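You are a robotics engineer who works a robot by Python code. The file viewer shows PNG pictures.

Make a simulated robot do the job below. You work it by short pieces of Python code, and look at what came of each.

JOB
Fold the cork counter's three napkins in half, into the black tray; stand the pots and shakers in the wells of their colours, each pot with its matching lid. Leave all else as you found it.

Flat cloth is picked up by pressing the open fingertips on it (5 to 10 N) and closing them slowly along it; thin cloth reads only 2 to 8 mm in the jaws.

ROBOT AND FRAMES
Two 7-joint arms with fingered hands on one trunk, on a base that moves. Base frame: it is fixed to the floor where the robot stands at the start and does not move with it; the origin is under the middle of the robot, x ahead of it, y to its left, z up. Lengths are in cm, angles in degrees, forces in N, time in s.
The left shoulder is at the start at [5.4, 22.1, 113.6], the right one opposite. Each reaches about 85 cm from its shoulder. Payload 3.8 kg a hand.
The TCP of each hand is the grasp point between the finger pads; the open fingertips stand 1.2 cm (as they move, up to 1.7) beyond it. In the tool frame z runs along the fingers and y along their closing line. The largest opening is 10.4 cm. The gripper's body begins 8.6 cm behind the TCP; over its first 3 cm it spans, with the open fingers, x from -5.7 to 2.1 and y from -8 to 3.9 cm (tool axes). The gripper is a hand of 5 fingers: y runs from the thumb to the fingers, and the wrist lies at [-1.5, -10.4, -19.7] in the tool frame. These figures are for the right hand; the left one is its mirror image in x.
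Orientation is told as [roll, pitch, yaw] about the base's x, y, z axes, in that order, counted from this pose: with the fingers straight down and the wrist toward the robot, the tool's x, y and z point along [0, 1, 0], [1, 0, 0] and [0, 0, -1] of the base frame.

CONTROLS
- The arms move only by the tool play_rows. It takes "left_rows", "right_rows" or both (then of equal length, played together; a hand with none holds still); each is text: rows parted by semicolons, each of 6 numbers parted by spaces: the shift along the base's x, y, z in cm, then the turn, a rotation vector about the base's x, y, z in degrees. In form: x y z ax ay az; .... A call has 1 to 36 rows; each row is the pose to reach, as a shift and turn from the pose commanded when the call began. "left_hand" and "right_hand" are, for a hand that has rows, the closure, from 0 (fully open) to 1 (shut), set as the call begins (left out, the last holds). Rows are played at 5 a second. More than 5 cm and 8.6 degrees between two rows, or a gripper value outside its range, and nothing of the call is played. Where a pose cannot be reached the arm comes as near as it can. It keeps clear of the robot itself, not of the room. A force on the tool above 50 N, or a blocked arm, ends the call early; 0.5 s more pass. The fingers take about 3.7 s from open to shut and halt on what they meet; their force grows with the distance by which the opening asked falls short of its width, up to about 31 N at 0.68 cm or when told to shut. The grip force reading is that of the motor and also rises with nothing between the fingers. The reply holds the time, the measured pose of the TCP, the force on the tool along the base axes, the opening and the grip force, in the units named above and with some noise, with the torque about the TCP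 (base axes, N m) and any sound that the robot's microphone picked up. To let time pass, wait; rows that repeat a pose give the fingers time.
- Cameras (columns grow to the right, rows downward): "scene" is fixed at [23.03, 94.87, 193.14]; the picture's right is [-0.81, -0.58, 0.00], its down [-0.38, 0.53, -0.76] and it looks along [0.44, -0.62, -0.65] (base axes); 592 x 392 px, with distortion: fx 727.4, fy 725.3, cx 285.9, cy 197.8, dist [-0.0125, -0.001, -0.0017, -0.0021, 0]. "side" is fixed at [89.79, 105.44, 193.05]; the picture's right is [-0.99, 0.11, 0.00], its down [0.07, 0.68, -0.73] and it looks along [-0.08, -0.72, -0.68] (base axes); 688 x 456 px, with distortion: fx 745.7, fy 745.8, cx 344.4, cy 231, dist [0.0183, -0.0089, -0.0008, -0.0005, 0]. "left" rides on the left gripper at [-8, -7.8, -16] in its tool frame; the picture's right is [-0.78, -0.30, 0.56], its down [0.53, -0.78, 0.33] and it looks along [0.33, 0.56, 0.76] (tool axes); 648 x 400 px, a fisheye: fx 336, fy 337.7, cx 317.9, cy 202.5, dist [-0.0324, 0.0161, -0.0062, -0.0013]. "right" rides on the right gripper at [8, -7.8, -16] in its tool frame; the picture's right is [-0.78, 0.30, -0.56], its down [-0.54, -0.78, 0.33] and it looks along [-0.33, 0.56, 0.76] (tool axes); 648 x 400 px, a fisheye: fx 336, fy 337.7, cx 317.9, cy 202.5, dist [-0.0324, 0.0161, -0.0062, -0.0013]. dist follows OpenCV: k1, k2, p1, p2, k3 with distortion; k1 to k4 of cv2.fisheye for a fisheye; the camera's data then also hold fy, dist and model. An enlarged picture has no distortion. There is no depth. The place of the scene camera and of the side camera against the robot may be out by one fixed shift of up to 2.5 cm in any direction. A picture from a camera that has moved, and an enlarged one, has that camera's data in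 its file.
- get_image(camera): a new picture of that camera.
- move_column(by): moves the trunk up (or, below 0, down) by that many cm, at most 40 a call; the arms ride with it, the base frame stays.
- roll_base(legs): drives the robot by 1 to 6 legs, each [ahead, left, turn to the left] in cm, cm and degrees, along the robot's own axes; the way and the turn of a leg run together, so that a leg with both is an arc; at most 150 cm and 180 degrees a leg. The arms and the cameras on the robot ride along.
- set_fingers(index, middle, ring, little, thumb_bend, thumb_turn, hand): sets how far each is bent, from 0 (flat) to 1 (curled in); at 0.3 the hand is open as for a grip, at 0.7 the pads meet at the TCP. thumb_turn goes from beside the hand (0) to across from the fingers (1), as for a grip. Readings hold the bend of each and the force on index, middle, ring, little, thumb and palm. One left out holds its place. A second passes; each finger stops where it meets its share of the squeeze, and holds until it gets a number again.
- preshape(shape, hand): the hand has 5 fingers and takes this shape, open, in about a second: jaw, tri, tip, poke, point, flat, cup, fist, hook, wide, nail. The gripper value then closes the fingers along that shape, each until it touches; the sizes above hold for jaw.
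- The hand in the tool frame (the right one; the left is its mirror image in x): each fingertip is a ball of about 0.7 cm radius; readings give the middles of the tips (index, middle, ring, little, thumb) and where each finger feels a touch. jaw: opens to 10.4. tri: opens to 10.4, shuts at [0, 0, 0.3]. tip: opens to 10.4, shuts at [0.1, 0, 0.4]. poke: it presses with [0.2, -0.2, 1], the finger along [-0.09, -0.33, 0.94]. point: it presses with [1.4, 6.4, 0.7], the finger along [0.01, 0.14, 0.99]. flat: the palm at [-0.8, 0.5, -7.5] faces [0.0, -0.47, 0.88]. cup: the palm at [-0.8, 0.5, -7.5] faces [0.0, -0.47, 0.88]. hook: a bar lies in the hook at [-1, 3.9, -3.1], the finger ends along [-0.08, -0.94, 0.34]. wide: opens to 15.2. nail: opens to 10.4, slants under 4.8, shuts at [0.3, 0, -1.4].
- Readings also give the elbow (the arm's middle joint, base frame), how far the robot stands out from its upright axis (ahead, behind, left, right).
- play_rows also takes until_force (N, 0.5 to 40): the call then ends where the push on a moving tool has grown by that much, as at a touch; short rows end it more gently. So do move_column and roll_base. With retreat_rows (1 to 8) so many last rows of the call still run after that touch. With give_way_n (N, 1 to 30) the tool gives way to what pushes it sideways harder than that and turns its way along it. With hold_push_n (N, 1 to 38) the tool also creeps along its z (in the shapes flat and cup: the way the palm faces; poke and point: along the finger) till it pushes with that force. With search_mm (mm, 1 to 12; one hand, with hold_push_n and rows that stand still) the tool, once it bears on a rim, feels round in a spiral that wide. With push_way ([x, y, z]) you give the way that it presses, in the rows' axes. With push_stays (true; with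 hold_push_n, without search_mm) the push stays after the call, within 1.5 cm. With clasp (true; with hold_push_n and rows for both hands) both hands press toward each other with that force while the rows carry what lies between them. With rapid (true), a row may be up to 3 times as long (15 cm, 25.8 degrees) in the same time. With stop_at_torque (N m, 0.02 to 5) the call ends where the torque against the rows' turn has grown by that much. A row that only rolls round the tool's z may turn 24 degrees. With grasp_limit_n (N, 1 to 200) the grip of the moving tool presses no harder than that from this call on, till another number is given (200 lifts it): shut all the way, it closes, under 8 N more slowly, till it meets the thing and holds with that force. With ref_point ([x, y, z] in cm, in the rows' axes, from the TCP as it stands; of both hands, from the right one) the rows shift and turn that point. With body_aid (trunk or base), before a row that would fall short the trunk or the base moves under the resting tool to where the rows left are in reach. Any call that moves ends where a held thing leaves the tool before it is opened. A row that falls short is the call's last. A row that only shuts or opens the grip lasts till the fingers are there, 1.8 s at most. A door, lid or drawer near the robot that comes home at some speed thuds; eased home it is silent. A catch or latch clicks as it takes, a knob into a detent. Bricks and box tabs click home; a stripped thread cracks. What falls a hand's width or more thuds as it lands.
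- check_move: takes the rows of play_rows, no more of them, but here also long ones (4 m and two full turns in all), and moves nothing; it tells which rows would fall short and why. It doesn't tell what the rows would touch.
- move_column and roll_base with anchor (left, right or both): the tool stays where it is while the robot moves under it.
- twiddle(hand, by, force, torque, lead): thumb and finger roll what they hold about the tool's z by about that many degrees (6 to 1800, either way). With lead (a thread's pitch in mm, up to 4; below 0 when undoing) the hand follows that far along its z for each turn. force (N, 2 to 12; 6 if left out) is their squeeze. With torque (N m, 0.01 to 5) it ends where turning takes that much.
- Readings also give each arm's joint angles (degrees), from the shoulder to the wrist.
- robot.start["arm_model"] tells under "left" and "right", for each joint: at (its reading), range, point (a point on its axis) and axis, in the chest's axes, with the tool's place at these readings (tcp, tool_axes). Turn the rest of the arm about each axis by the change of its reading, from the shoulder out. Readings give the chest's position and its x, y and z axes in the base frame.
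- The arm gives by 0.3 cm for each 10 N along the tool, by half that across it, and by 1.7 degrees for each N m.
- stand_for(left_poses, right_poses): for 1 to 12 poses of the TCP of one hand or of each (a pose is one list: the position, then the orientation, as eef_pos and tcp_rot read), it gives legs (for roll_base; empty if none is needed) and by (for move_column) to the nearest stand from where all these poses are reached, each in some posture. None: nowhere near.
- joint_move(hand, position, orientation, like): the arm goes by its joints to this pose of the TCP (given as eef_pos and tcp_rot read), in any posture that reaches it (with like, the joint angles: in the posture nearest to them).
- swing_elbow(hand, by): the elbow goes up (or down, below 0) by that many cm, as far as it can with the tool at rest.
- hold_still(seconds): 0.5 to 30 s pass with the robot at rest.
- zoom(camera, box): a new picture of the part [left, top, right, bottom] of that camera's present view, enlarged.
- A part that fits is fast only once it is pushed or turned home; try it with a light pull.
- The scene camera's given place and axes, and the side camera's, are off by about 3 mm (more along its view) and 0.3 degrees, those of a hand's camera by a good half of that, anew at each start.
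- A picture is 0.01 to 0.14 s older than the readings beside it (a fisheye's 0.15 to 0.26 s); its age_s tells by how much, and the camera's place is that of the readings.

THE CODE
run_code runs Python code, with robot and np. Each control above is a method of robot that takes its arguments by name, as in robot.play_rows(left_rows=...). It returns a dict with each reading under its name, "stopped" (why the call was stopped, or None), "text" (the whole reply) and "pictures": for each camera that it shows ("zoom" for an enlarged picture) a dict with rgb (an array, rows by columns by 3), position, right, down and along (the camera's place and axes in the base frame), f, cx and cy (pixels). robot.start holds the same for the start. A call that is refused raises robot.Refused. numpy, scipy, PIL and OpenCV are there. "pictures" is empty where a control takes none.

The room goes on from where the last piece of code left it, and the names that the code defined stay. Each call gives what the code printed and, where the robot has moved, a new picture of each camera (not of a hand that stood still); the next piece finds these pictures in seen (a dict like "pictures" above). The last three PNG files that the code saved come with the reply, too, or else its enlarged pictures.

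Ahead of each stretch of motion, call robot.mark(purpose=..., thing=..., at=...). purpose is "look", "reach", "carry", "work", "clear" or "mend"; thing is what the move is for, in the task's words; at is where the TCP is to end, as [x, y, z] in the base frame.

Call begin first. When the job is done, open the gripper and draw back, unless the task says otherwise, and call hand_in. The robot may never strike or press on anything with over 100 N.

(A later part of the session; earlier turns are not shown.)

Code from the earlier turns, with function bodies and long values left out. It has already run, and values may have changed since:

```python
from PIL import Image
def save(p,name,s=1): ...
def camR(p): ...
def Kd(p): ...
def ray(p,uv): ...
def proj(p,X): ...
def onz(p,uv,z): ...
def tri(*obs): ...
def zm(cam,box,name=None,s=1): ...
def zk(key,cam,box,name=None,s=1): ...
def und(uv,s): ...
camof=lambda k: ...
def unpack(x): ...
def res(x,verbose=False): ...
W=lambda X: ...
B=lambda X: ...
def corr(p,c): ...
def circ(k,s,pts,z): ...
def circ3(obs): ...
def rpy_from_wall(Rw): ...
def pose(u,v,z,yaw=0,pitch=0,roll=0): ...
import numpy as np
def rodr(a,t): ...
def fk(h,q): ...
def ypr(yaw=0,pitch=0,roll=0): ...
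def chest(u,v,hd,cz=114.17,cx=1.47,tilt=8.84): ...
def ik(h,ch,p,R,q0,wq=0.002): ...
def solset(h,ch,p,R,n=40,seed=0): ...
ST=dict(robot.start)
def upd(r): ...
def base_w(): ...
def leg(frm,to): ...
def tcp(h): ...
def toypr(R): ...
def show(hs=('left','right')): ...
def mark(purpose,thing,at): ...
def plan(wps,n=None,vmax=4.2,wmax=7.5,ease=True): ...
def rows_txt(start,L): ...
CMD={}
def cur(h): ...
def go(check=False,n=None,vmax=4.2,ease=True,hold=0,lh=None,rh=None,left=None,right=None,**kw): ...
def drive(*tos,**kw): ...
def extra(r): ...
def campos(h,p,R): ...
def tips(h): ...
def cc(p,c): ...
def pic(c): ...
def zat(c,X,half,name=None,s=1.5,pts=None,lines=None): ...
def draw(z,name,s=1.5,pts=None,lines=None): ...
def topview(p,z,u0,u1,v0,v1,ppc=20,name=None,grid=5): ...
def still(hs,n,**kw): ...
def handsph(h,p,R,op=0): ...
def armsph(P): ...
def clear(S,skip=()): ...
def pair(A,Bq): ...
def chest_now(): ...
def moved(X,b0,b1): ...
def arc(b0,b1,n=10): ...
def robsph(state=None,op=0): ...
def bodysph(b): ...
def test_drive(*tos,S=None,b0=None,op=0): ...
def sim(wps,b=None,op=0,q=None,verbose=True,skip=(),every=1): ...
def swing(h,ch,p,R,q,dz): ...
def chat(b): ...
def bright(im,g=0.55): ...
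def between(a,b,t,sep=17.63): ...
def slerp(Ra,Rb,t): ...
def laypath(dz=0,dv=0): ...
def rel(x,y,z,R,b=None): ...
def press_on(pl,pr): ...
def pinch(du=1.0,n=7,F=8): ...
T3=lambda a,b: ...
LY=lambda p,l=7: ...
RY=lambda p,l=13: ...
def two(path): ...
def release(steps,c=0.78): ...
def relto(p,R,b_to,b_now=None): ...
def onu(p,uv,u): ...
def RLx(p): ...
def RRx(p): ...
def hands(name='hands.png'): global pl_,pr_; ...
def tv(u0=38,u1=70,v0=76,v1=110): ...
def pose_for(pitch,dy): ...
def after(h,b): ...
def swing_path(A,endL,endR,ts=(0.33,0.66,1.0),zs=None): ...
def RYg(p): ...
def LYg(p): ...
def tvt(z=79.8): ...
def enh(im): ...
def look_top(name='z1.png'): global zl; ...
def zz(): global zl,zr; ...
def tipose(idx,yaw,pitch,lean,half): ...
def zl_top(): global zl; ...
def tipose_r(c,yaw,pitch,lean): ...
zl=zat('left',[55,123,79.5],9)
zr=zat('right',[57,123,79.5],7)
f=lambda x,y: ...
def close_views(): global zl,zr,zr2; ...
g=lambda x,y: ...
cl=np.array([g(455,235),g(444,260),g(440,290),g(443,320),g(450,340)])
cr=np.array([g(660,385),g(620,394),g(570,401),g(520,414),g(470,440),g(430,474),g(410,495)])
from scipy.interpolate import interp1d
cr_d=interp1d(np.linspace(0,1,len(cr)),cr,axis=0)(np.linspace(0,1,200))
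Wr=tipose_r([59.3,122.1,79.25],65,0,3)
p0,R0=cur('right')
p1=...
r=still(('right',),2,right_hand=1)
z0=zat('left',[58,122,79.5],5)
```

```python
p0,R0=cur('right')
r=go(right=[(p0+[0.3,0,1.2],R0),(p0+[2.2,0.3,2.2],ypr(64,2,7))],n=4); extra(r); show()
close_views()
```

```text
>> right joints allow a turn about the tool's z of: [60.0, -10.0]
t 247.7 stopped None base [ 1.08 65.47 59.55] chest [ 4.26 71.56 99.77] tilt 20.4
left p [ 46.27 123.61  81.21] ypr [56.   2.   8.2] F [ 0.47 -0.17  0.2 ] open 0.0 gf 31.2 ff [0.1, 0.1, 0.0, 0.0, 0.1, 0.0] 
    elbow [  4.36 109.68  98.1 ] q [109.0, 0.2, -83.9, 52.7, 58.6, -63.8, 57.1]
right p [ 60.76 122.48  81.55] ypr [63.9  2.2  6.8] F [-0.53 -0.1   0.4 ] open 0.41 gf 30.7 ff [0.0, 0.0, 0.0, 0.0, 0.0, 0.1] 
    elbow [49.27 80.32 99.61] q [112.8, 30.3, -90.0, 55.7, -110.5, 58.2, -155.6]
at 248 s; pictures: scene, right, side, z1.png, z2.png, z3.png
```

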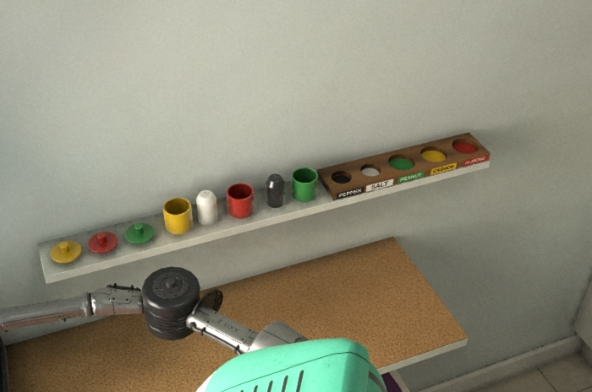

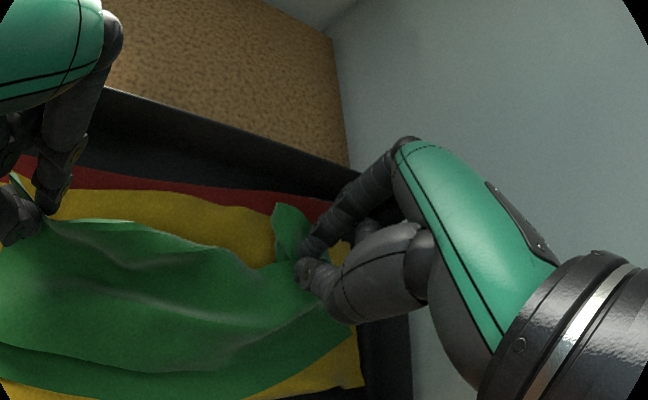

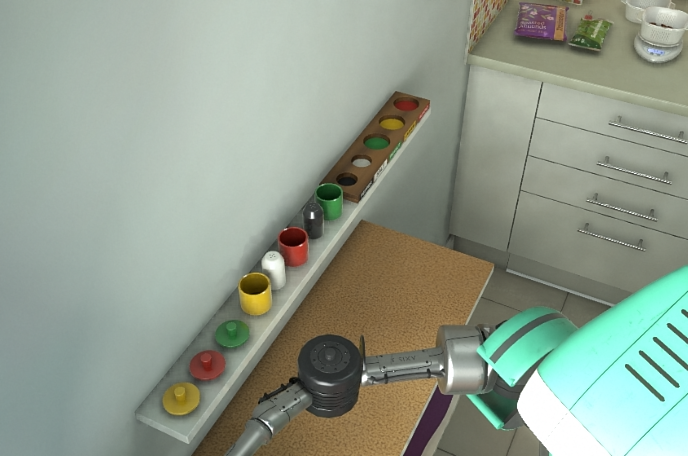

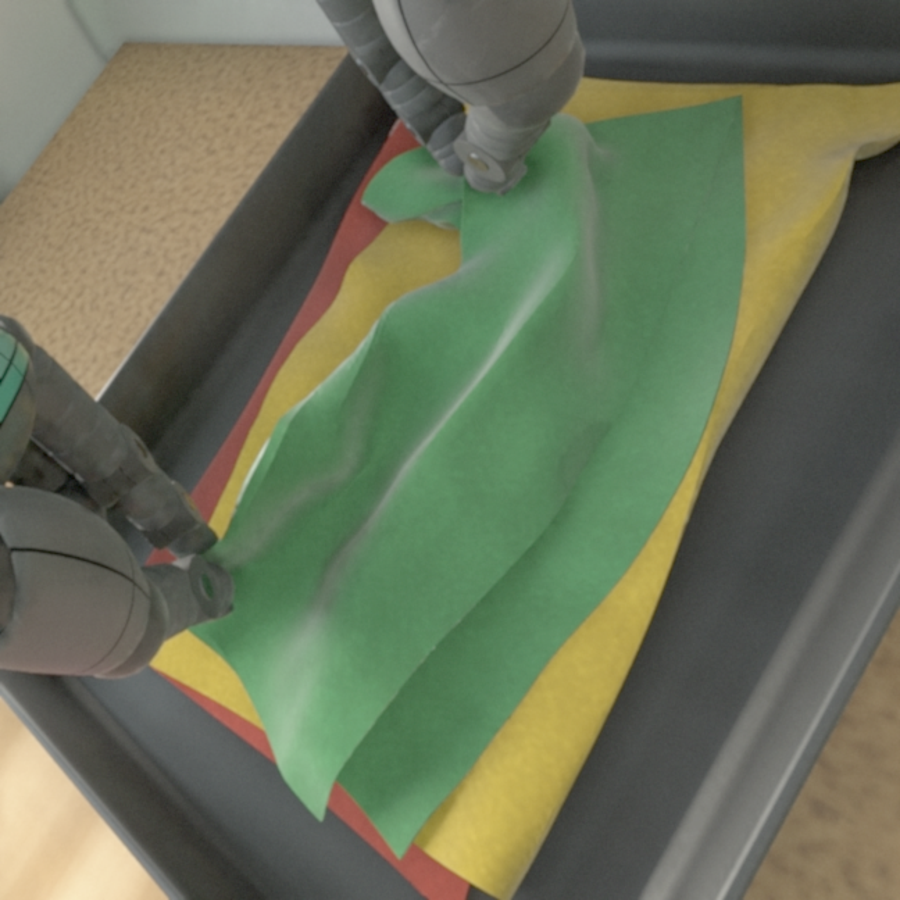

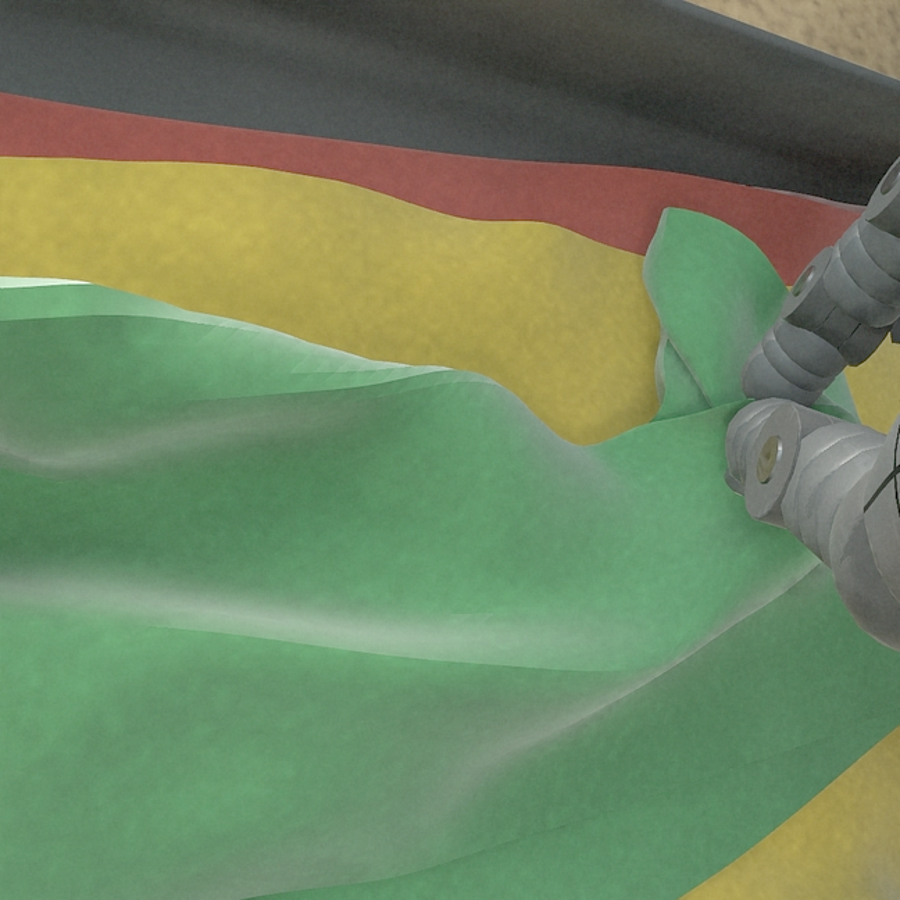

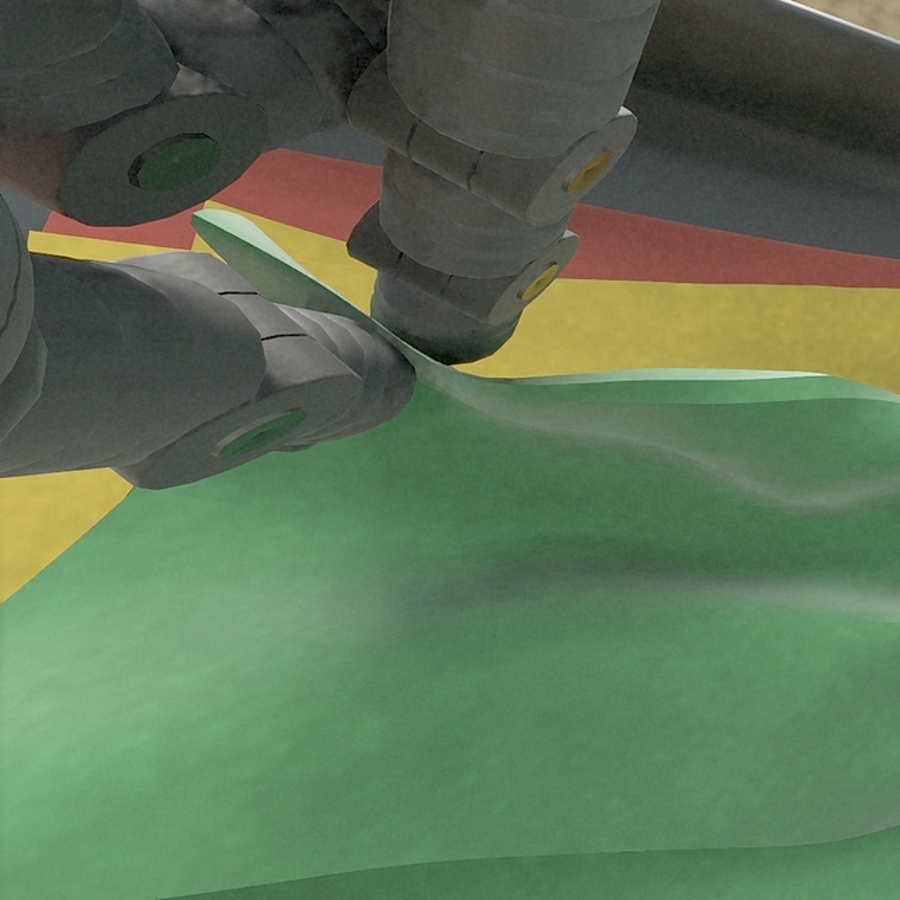

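```python
RLt=ypr(58,5,9); RRt=ypr(64,5,13)
L=[([45.6,122.3,84.5],RLt),([45.2,119.5,89.2],RLt)]; Rr=[([62.2,122,84.5],ypr(64,4,11)),([62.8,119.8,89.2],RRt)]
q,_=sim({'left':L,'right':Rr},every=2)
mark('work','green napkin',L[-1][0])
r=go(left=L,right=Rr,vmax=1.8); extra(r); show()
def wide_views():
    global zl,zr
    zl=cc(zm('left',[240,20,620,400]),'left'); zr=cc(zm('right',[0,100,380,400]),'right')
    for z,n in((zl,'z1.png'),(zr,'z2.png')): Image.fromarray(bright(np.asarray(z['rgb']))).resize((972,972),Image.BICUBIC).save(n)
wide_views()
```

```text
l [ 46. 123.  82.] e0.0 H(1.1, 'trayFr', 12) A(16.3, 'table', 0) el[  4. 110.  98.]| r [ 61. 122.  82.] e0.0 H(3.0, 'counter', 0) A(4.4, 'shelf', 3) el[ 49.  80. 100.]| (2.3, (22, 31))
 l [ 46. 122.  85.] e0.0 H(3.2, 'trayFr', 8) A(17.8, 'table', 0) el[  3. 111. 100.]| r [ 62. 122.  85.] e0.0 H(2.5, 'wall', 14) A(4.4, 'shelf', 3) el[ 49.  80. 101.]| (2.4, (22, 31))
 l [ 45. 120.  89.] e0.0 H(5.8, 'trayFr', 8) A(19.1, 'table', 7) el[  3. 111. 101.]| r [ 63. 120.  88.] e0.0 H(2.3, 'wall', 14) A(4.7, 'shelf', 2) el[ 50.  78. 102.]| (2.3, (19, 31))
 l [ 45. 120.  89.] e0.0 H(6.5, 'trayFr', 8) A(19.2, 'table', 7) el[  3. 111. 102.]| r [ 63. 120.  89.] e0.0 H(2.3, 'wall', 14) A(4.8, 'shelf', 1) el[ 50.  78. 103.]| (2.3, (19, 31))
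{'left': array([116.,   4., -82.,  67.,  58., -73.,  67.]), 'right': array([ 120.,   35.,  -90.,   63., -113.,   64., -157.])}
  >> left joints allow a turn about the tool's z of: [80.0, -50.0]
  >> right joints allow a turn about the tool's z of: [70.0, -10.0]
t 249.8 stopped None base [ 1.08 65.47 59.55] chest [ 4.3  71.61 99.7 ] tilt 20.5
left p [ 45.23 119.51  89.22] ypr [58.1  4.7  9. ] F [ 3.08  0.2  -0.1 ] open 0.0 gf 31.1 ff [0.0, 0.1, 0.1, 0.1, 0.0, 0.1] 
    elbow [  2.68 110.64 101.8 ] q [116.5, 3.9, -82.2, 66.4, 58.8, -73.4, 67.1]
right p [ 62.68 119.86  89.23] ypr [63.7  5.  12.7] F [-5.9   2.15 -0.4 ] open 0.35 gf 31.7 ff [0.1, 0.0, 0.1, 0.0, 0.1, 0.0] 
    elbow [ 50.39  77.84 103.21] q [121.6, 35.3, -92.6, 62.8, -111.5, 63.4, -156.5]
at 250 s; pictures: scene, right, left, side, z1.png, z2.png
```

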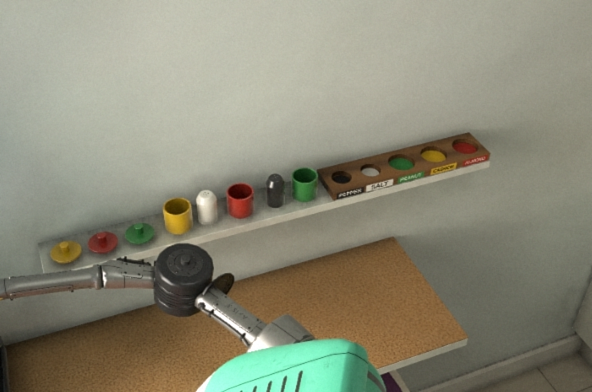

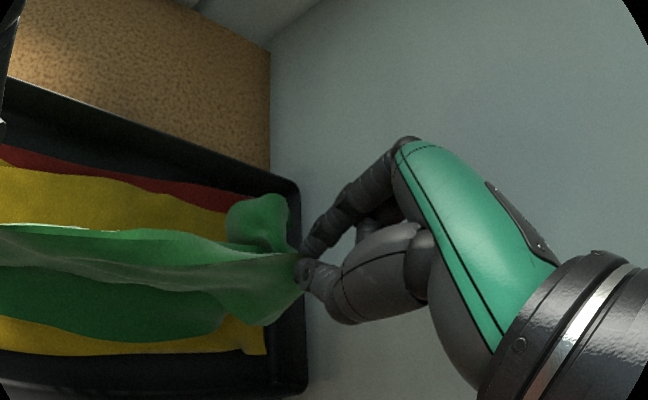

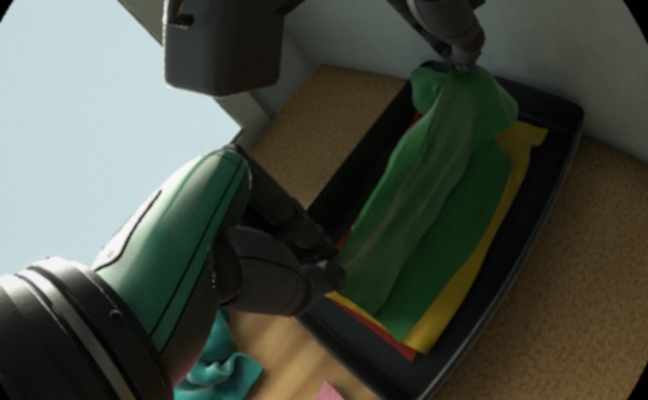

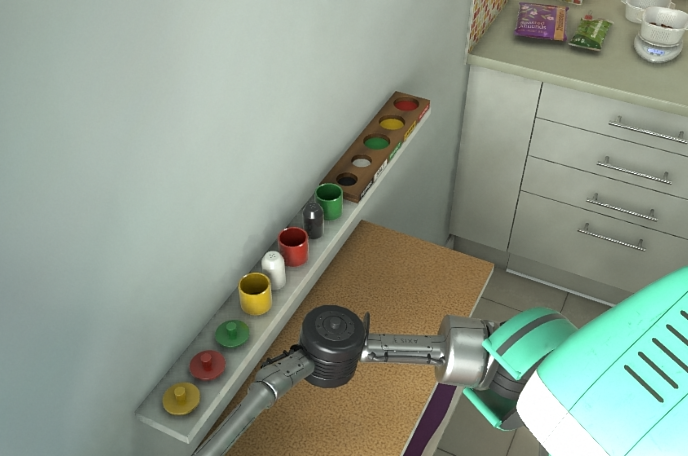

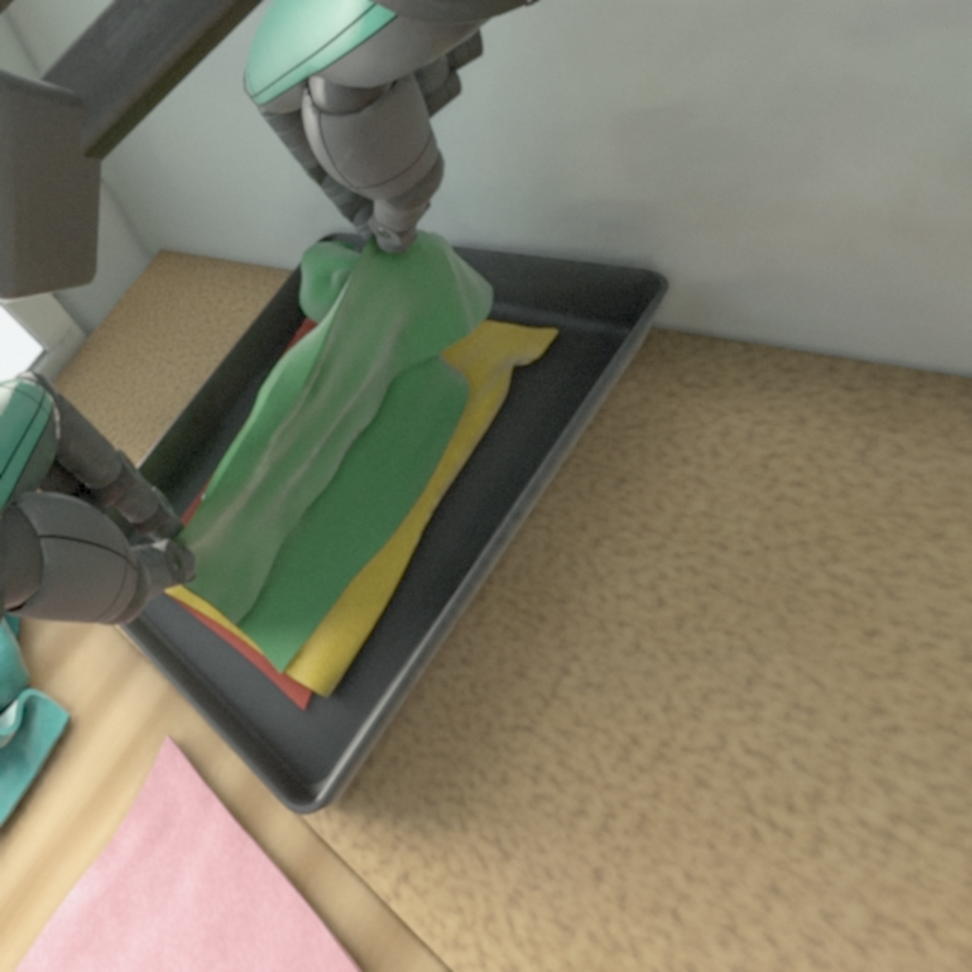

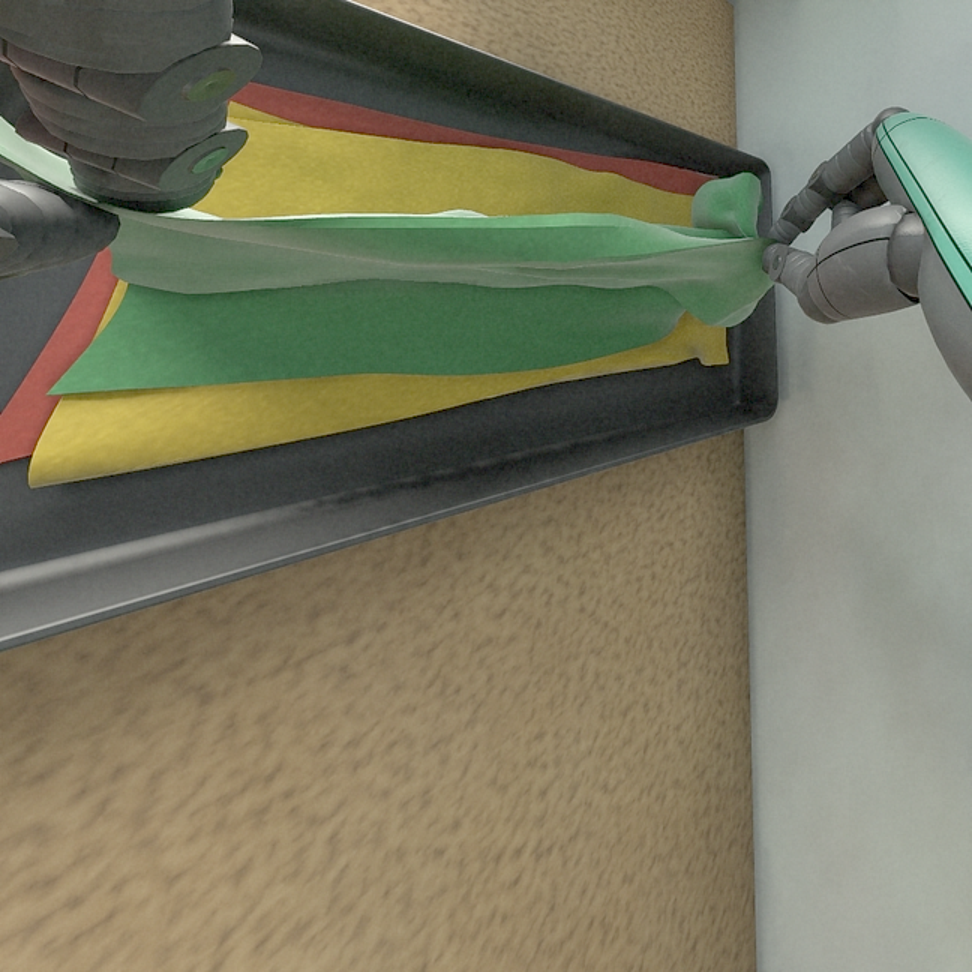

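```python
import inspect
show(['left','right'])
print(CMD)
hands()
```

```text
t 249.8 stopped None base [ 1.08 65.47 59.55] chest [ 4.3  71.61 99.7 ] tilt 20.5
left p [ 45.23 119.51  89.22] ypr [58.1  4.7  9. ] F [ 3.08  0.2  -0.1 ] open 0.0 gf 31.1 ff [0.0, 0.1, 0.1, 0.1, 0.0, 0.1] 
    elbow [  2.68 110.64 101.8 ] q [116.5, 3.9, -82.2, 66.4, 58.8, -73.4, 67.1]
right p [ 62.68 119.86  89.23] ypr [63.7  5.  12.7] F [-5.9   2.15 -0.4 ] open 0.35 gf 31.7 ff [0.1, 0.0, 0.1, 0.0, 0.1, 0.0] 
    elbow [ 50.39  77.84 103.21] q [121.6, 35.3, -92.6, 62.8, -111.5, 63.4, -156.5]
{'left': (array([ 45.2, 119.5,  89.2]), array([[ 0.52, -0.84, -0.18],
       [ 0.85,  0.52,  0.01],
       [ 0.09, -0.16,  0.98]])), 'right': (array([ 62.8, 119.8,  89.2]), array([[ 0.42, -0.88, -0.24],
       [ 0.9 ,  0.43,  0.02],
       [ 0.08, -0.22,  0.97]]))}
at 251 s; pictures: hands.png
```

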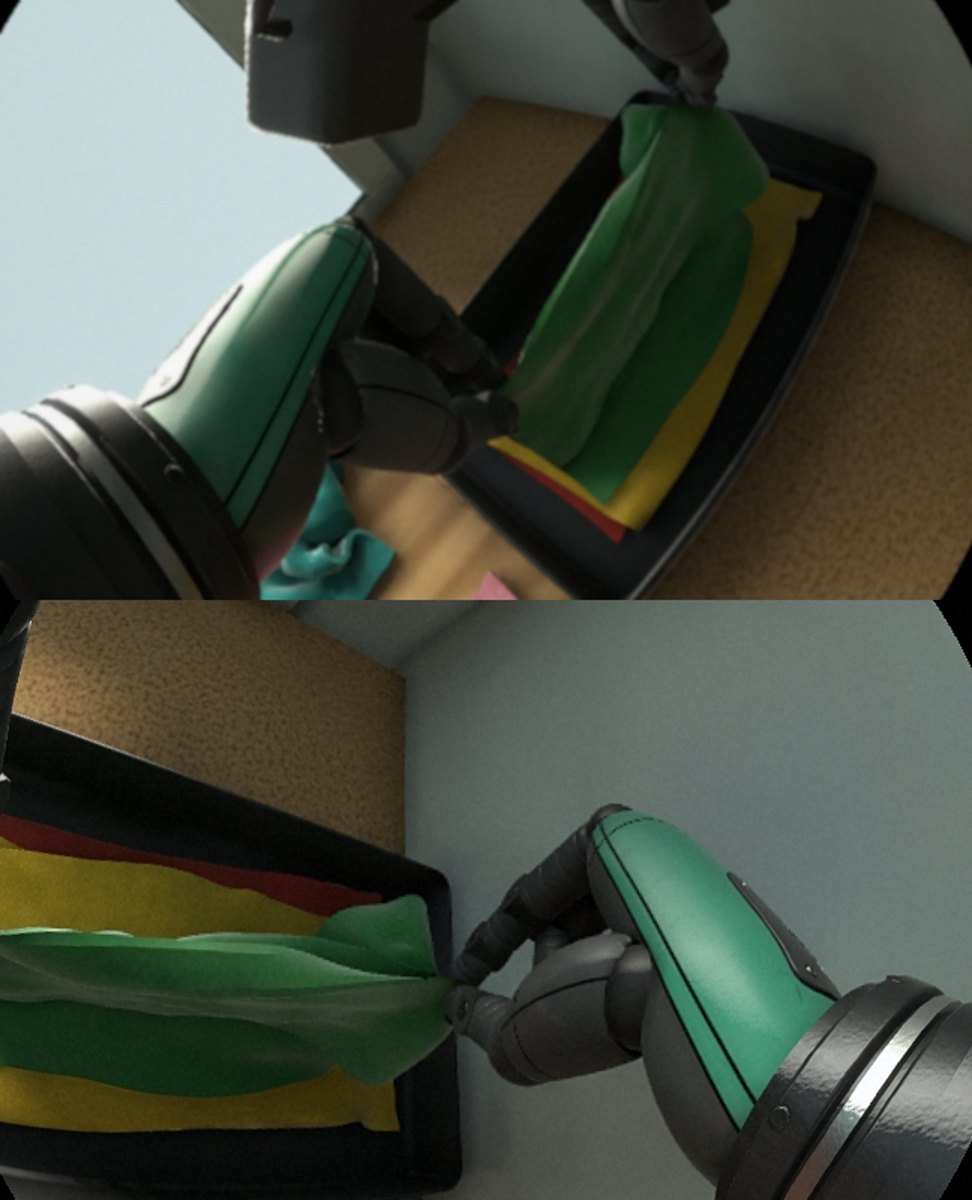

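```python
zl=cc(zm('left',[300,20,620,400]),'left'); zr=cc(zm('right',[0,130,340,400]),'right')
Image.fromarray(bright(np.asarray(zl['rgb']))).resize((1000,1000),Image.BICUBIC).save('z1.png')
Image.fromarray(bright(np.asarray(zr['rgb']))).resize((1000,1000),Image.BICUBIC).save('z2.png')
print(np.asarray(zl['rgb']).shape,np.asarray(zr['rgb']).shape)
a_=topview(zl,78.7,40,70,110,131,ppc=26); b_=topview(zr,78.7,40,70,110,131,ppc=26)
Image.fromarray(bright(np.hstack([a_,b_]))).save('tv.png')
print(zl['position'],zr['position'])
```

```text
(648, 648, 3) (648, 648, 3)
[ 45.23 108.83 105.7 ] [ 48.52 116.63 102.43]
at 251 s; pictures: z1.png, z2.png, tv.png
```

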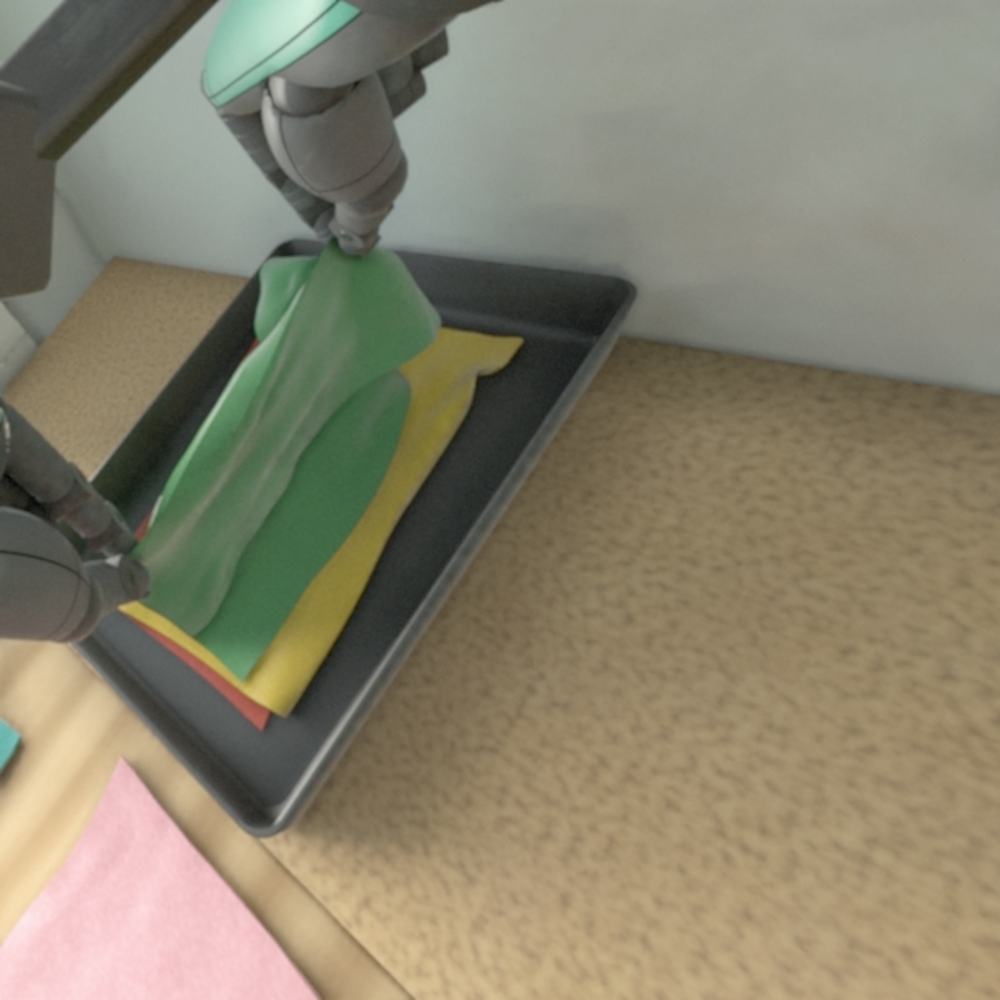

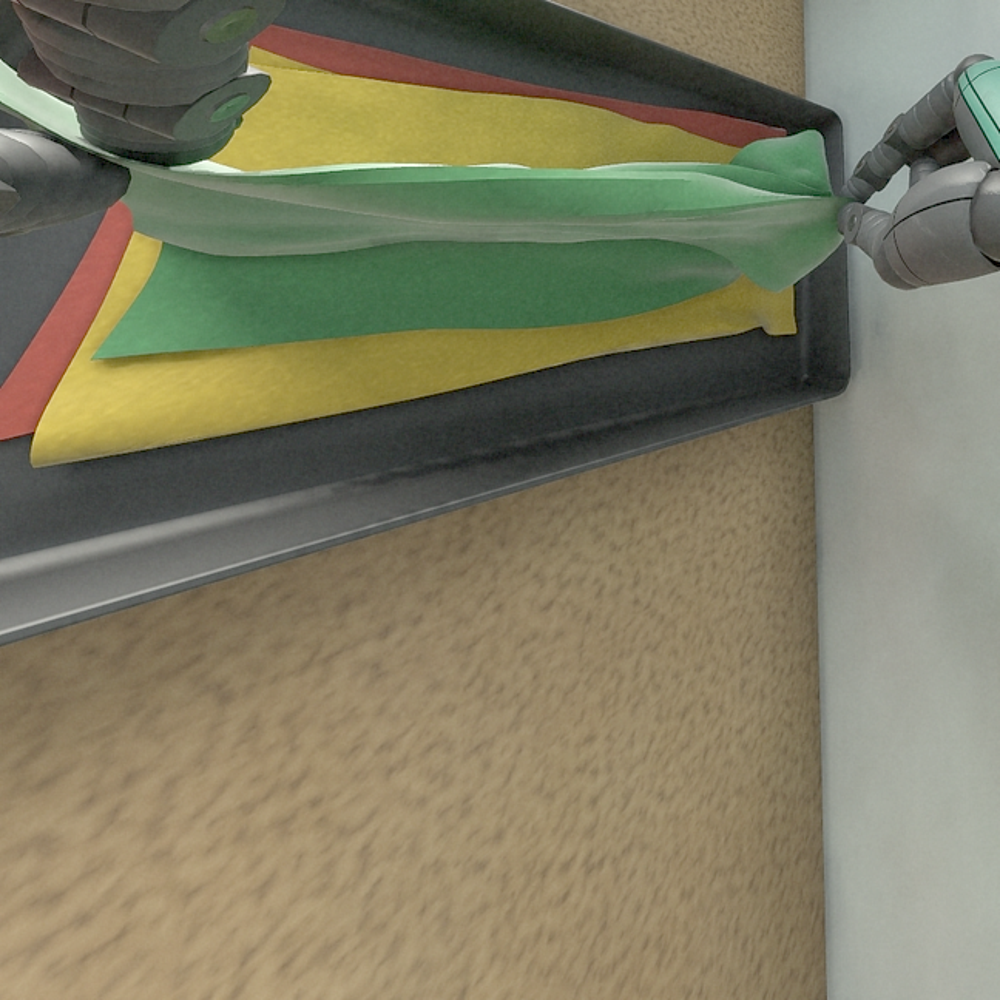

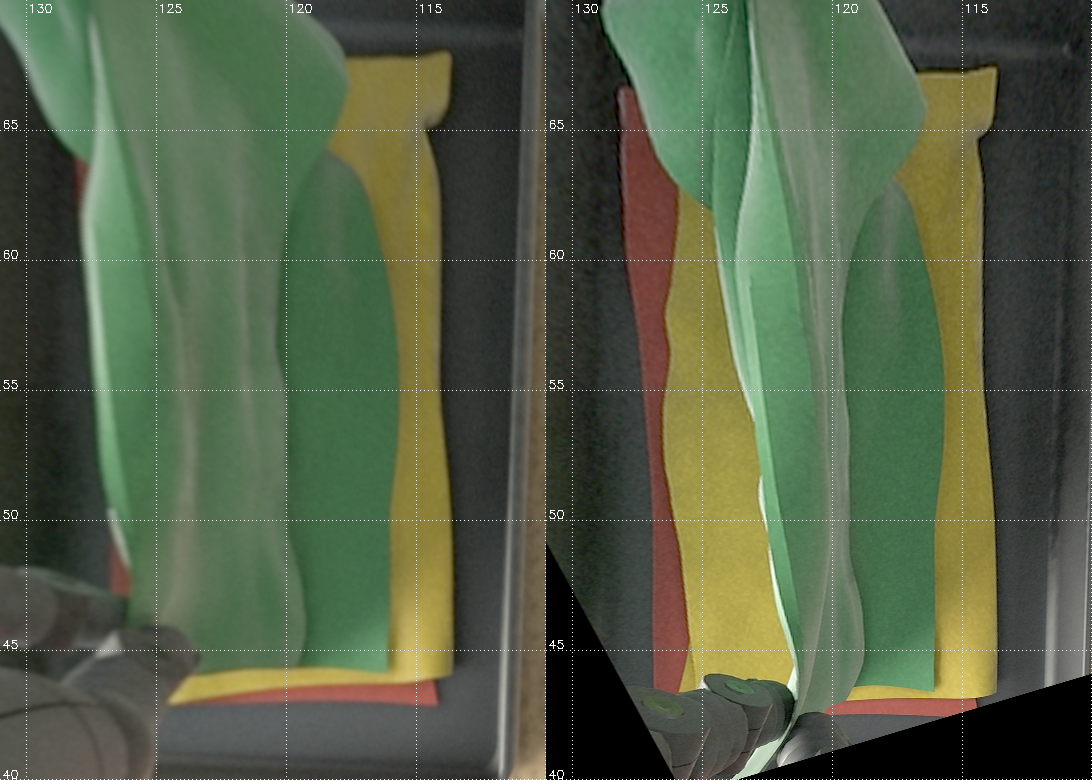

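```python
L=[((45.4,115.6,89.0),RLt),((45.4,115.7,87.2),RLt),((45.4,121,84.8),RLt),((45.4,124.5,80.5),RLt)]
Rr=[((62.3,116.0,89.0),RRt),((62.3,116.1,87.2),RRt),((62.3,121.3,84.8),RRt),((62.3,124.5,80.5),RRt)]
q,_=sim({'left':L,'right':Rr})
go(left=L,right=Rr,check=True)
```

```text
l [ 45. 118.  89.] e0.0 H(6.5, 'trayFr', 8) A(19.3, 'table', 7) el[  3. 111. 102.]| r [ 63. 118.  89.] e0.0 H(2.5, 'wall', 14) A(3.9, 'shelf', 0) el[ 51.  76. 103.]| (2.0, (19, 31))
 l [ 45. 116.  89.] e0.0 H(6.5, 'trayFr', 8) A(19.3, 'table', 7) el[  3. 111. 102.]| r [ 62. 116.  89.] e0.0 H(2.7, 'wall', 14) A(3.1, 'shelf', 0) el[ 52.  74. 103.]| (1.8, (19, 31))
 l [ 45. 116.  88.] e0.0 H(5.2, 'trayFr', 8) A(19.0, 'table', 7) el[  3. 111. 101.]| r [ 62. 116.  88.] e0.0 H(2.8, 'wall', 14) A(2.8, 'shelf', 0) el[ 52.  74. 103.]| (1.8, (19, 31))
 l [ 45. 117.  86.] e0.0 H(4.0, 'trayFr', 8) A(18.7, 'table', 0) el[  3. 111. 101.]| r [ 62. 117.  86.] e0.0 H(2.8, 'wall', 14) A(3.0, 'shelf', 0) el[ 52.  75. 102.]| (1.8, (19, 31))
 l [ 45. 119.  86.] e0.0 H(3.4, 'trayFr', 8) A(18.2, 'table', 0) el[  3. 111. 100.]| r [ 62. 120.  86.] e0.0 H(2.8, 'wall', 14) A(4.1, 'shelf', 4) el[ 51.  77. 102.]| (1.8, (19, 31))
 l [ 45. 121.  85.] e0.0 H(2.6, 'trayFr', 12) A(17.6, 'table', 0) el[  3. 111. 100.]| r [ 62. 122.  85.] e0.0 H(2.8, 'wall', 14) A(4.5, 'shelf', 3) el[ 50.  79. 101.]| (1.9, (19, 31))
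 l [ 45. 123.  83.] e0.0 H(1.2, 'trayFr', 12) A(16.9, 'table', 0) el[  3. 111.  99.]| r [ 62. 123.  83.] e0.0 H(2.8, 'wall', 14) A(4.9, 'shelf', 3) el[ 49.  81. 101.]| (1.9, (19, 31))
 l [ 45. 124.  81.] e0.0 H(0.3, 'trayFr', 12) A(16.2, 'table', 0) el[  3. 111.  98.]| r [ 62. 124.  81.] e0.0 H(2.0, 'trayF', 1) A(5.3, 'shelf', 3) el[ 48.  82. 100.]| (1.9, (22, 31))
 l [ 45. 124.  80.] e0.0 H(0.2, 'trayF', 13) A(15.6, 'trayFr', 6) el[  3. 111.  98.]| r [ 62. 124.  80.] e0.0 H(1.3, 'trayF', 1) A(5.6, 'shelf', 3) el[48. 83. 99.]| (1.9, (22, 31))
{'left': array([109.,   4., -86.,  59.,  55., -62.,  64.]), 'right': array([ 113.,   25.,  -95.,   48., -114.,   54., -157.])}
7 rows; every row is in reach
left fingertips at the last pose, as now bent (base frame): [[106.2, 80.3, 80.1], [104.1, 81.5, 86.0], [103.2, 82.9, 86.6], [102.5, 84.0, 86.8], [104.9, 79.8, 80.0]]
right fingertips at the last pose, as now bent (base frame): [[120.3, 71.6, 80.2], [118.8, 71.1, 86.4], [119.3, 69.6, 87.3], [119.7, 68.7, 88.1], [119.4, 70.7, 80.4]]
at 251 s; pictures: scene, side
```

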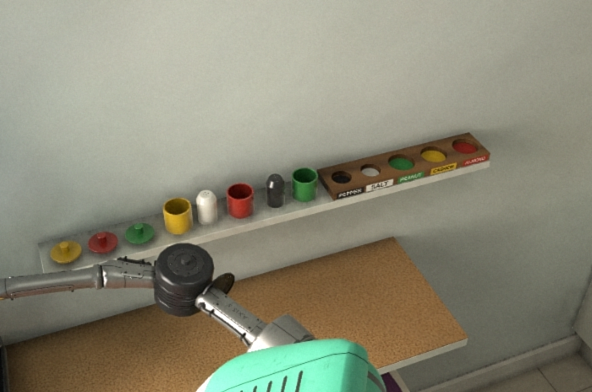

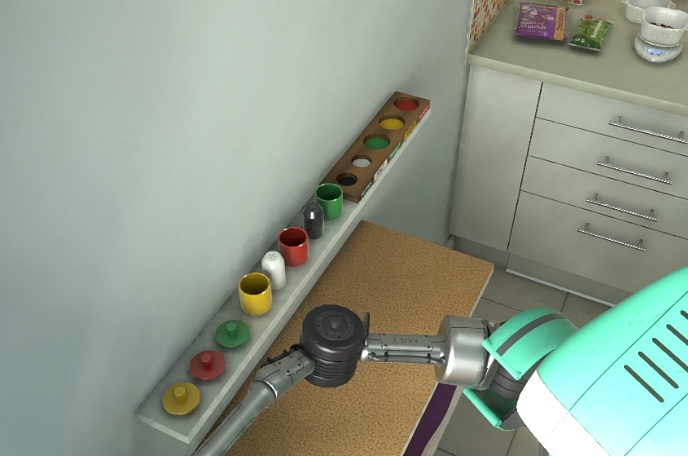

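```python
mark('work','green napkin',(45.4,115.9,87.5))
L=[((45.4,116.0,89.1),RLt),((45.4,115.8,87.5),RLt)]
Rr=[((62.4,116.4,89.1),RRt),((62.4,116.2,87.5),RRt)]
r=go(left=L,right=Rr,vmax=1.2)
show()
def lr():
    global zl,zr
    zl=cc(zm('left',[300,20,620,340]),'left'); zr=cc(zm('right',[0,100,260,360]),'right')
    Image.fromarray(bright(np.asarray(zl['rgb']))).resize((1000,1000),Image.BICUBIC).save('z1.png')
    Image.fromarray(bright(np.asarray(zr['rgb']))).resize((1000,1000),Image.BICUBIC).save('z2.png')
    a_=topview(zl,78.7,40,70,110,131,ppc=26); b_=topview(zr,78.7,40,70,110,131,ppc=26)
    Image.fromarray(bright(np.hstack([a_,b_]))).save('tv.png')
    print(zl['position'],zr['position'])
lr()
```

```text
t 253.4 stopped None base [ 1.08 65.47 59.55] chest [ 4.29 71.6  99.72] tilt 20.4
left p [ 45.35 115.88  87.53] ypr [58.   4.8  9.1] F [0.84 0.18 0.2 ] open 0.0 gf 30.4 ff [0.0, 0.0, 0.1, 0.0, 0.0, 0.0] 
    elbow [  2.61 110.71 101.48] q [115.9, 4.0, -84.2, 73.0, 57.0, -75.0, 74.0]
right p [ 62.32 116.21  87.47] ypr [63.7  5.1 12.8] F [-0.5   0.04 -0.1 ] open 0.26 gf 31.5 ff [0.0, 0.0, 0.0, 0.0, 0.0, 0.0] 
    elbow [ 52.41  73.78 102.52] q [121.1, 44.2, -93.4, 76.1, -114.2, 63.8, -151.4]
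[ 45.36 105.17 104.  ] [ 48.16 113.02 100.65]
at 254 s; pictures: scene, right, left, side, z1.png, z2.png, tv.png
```

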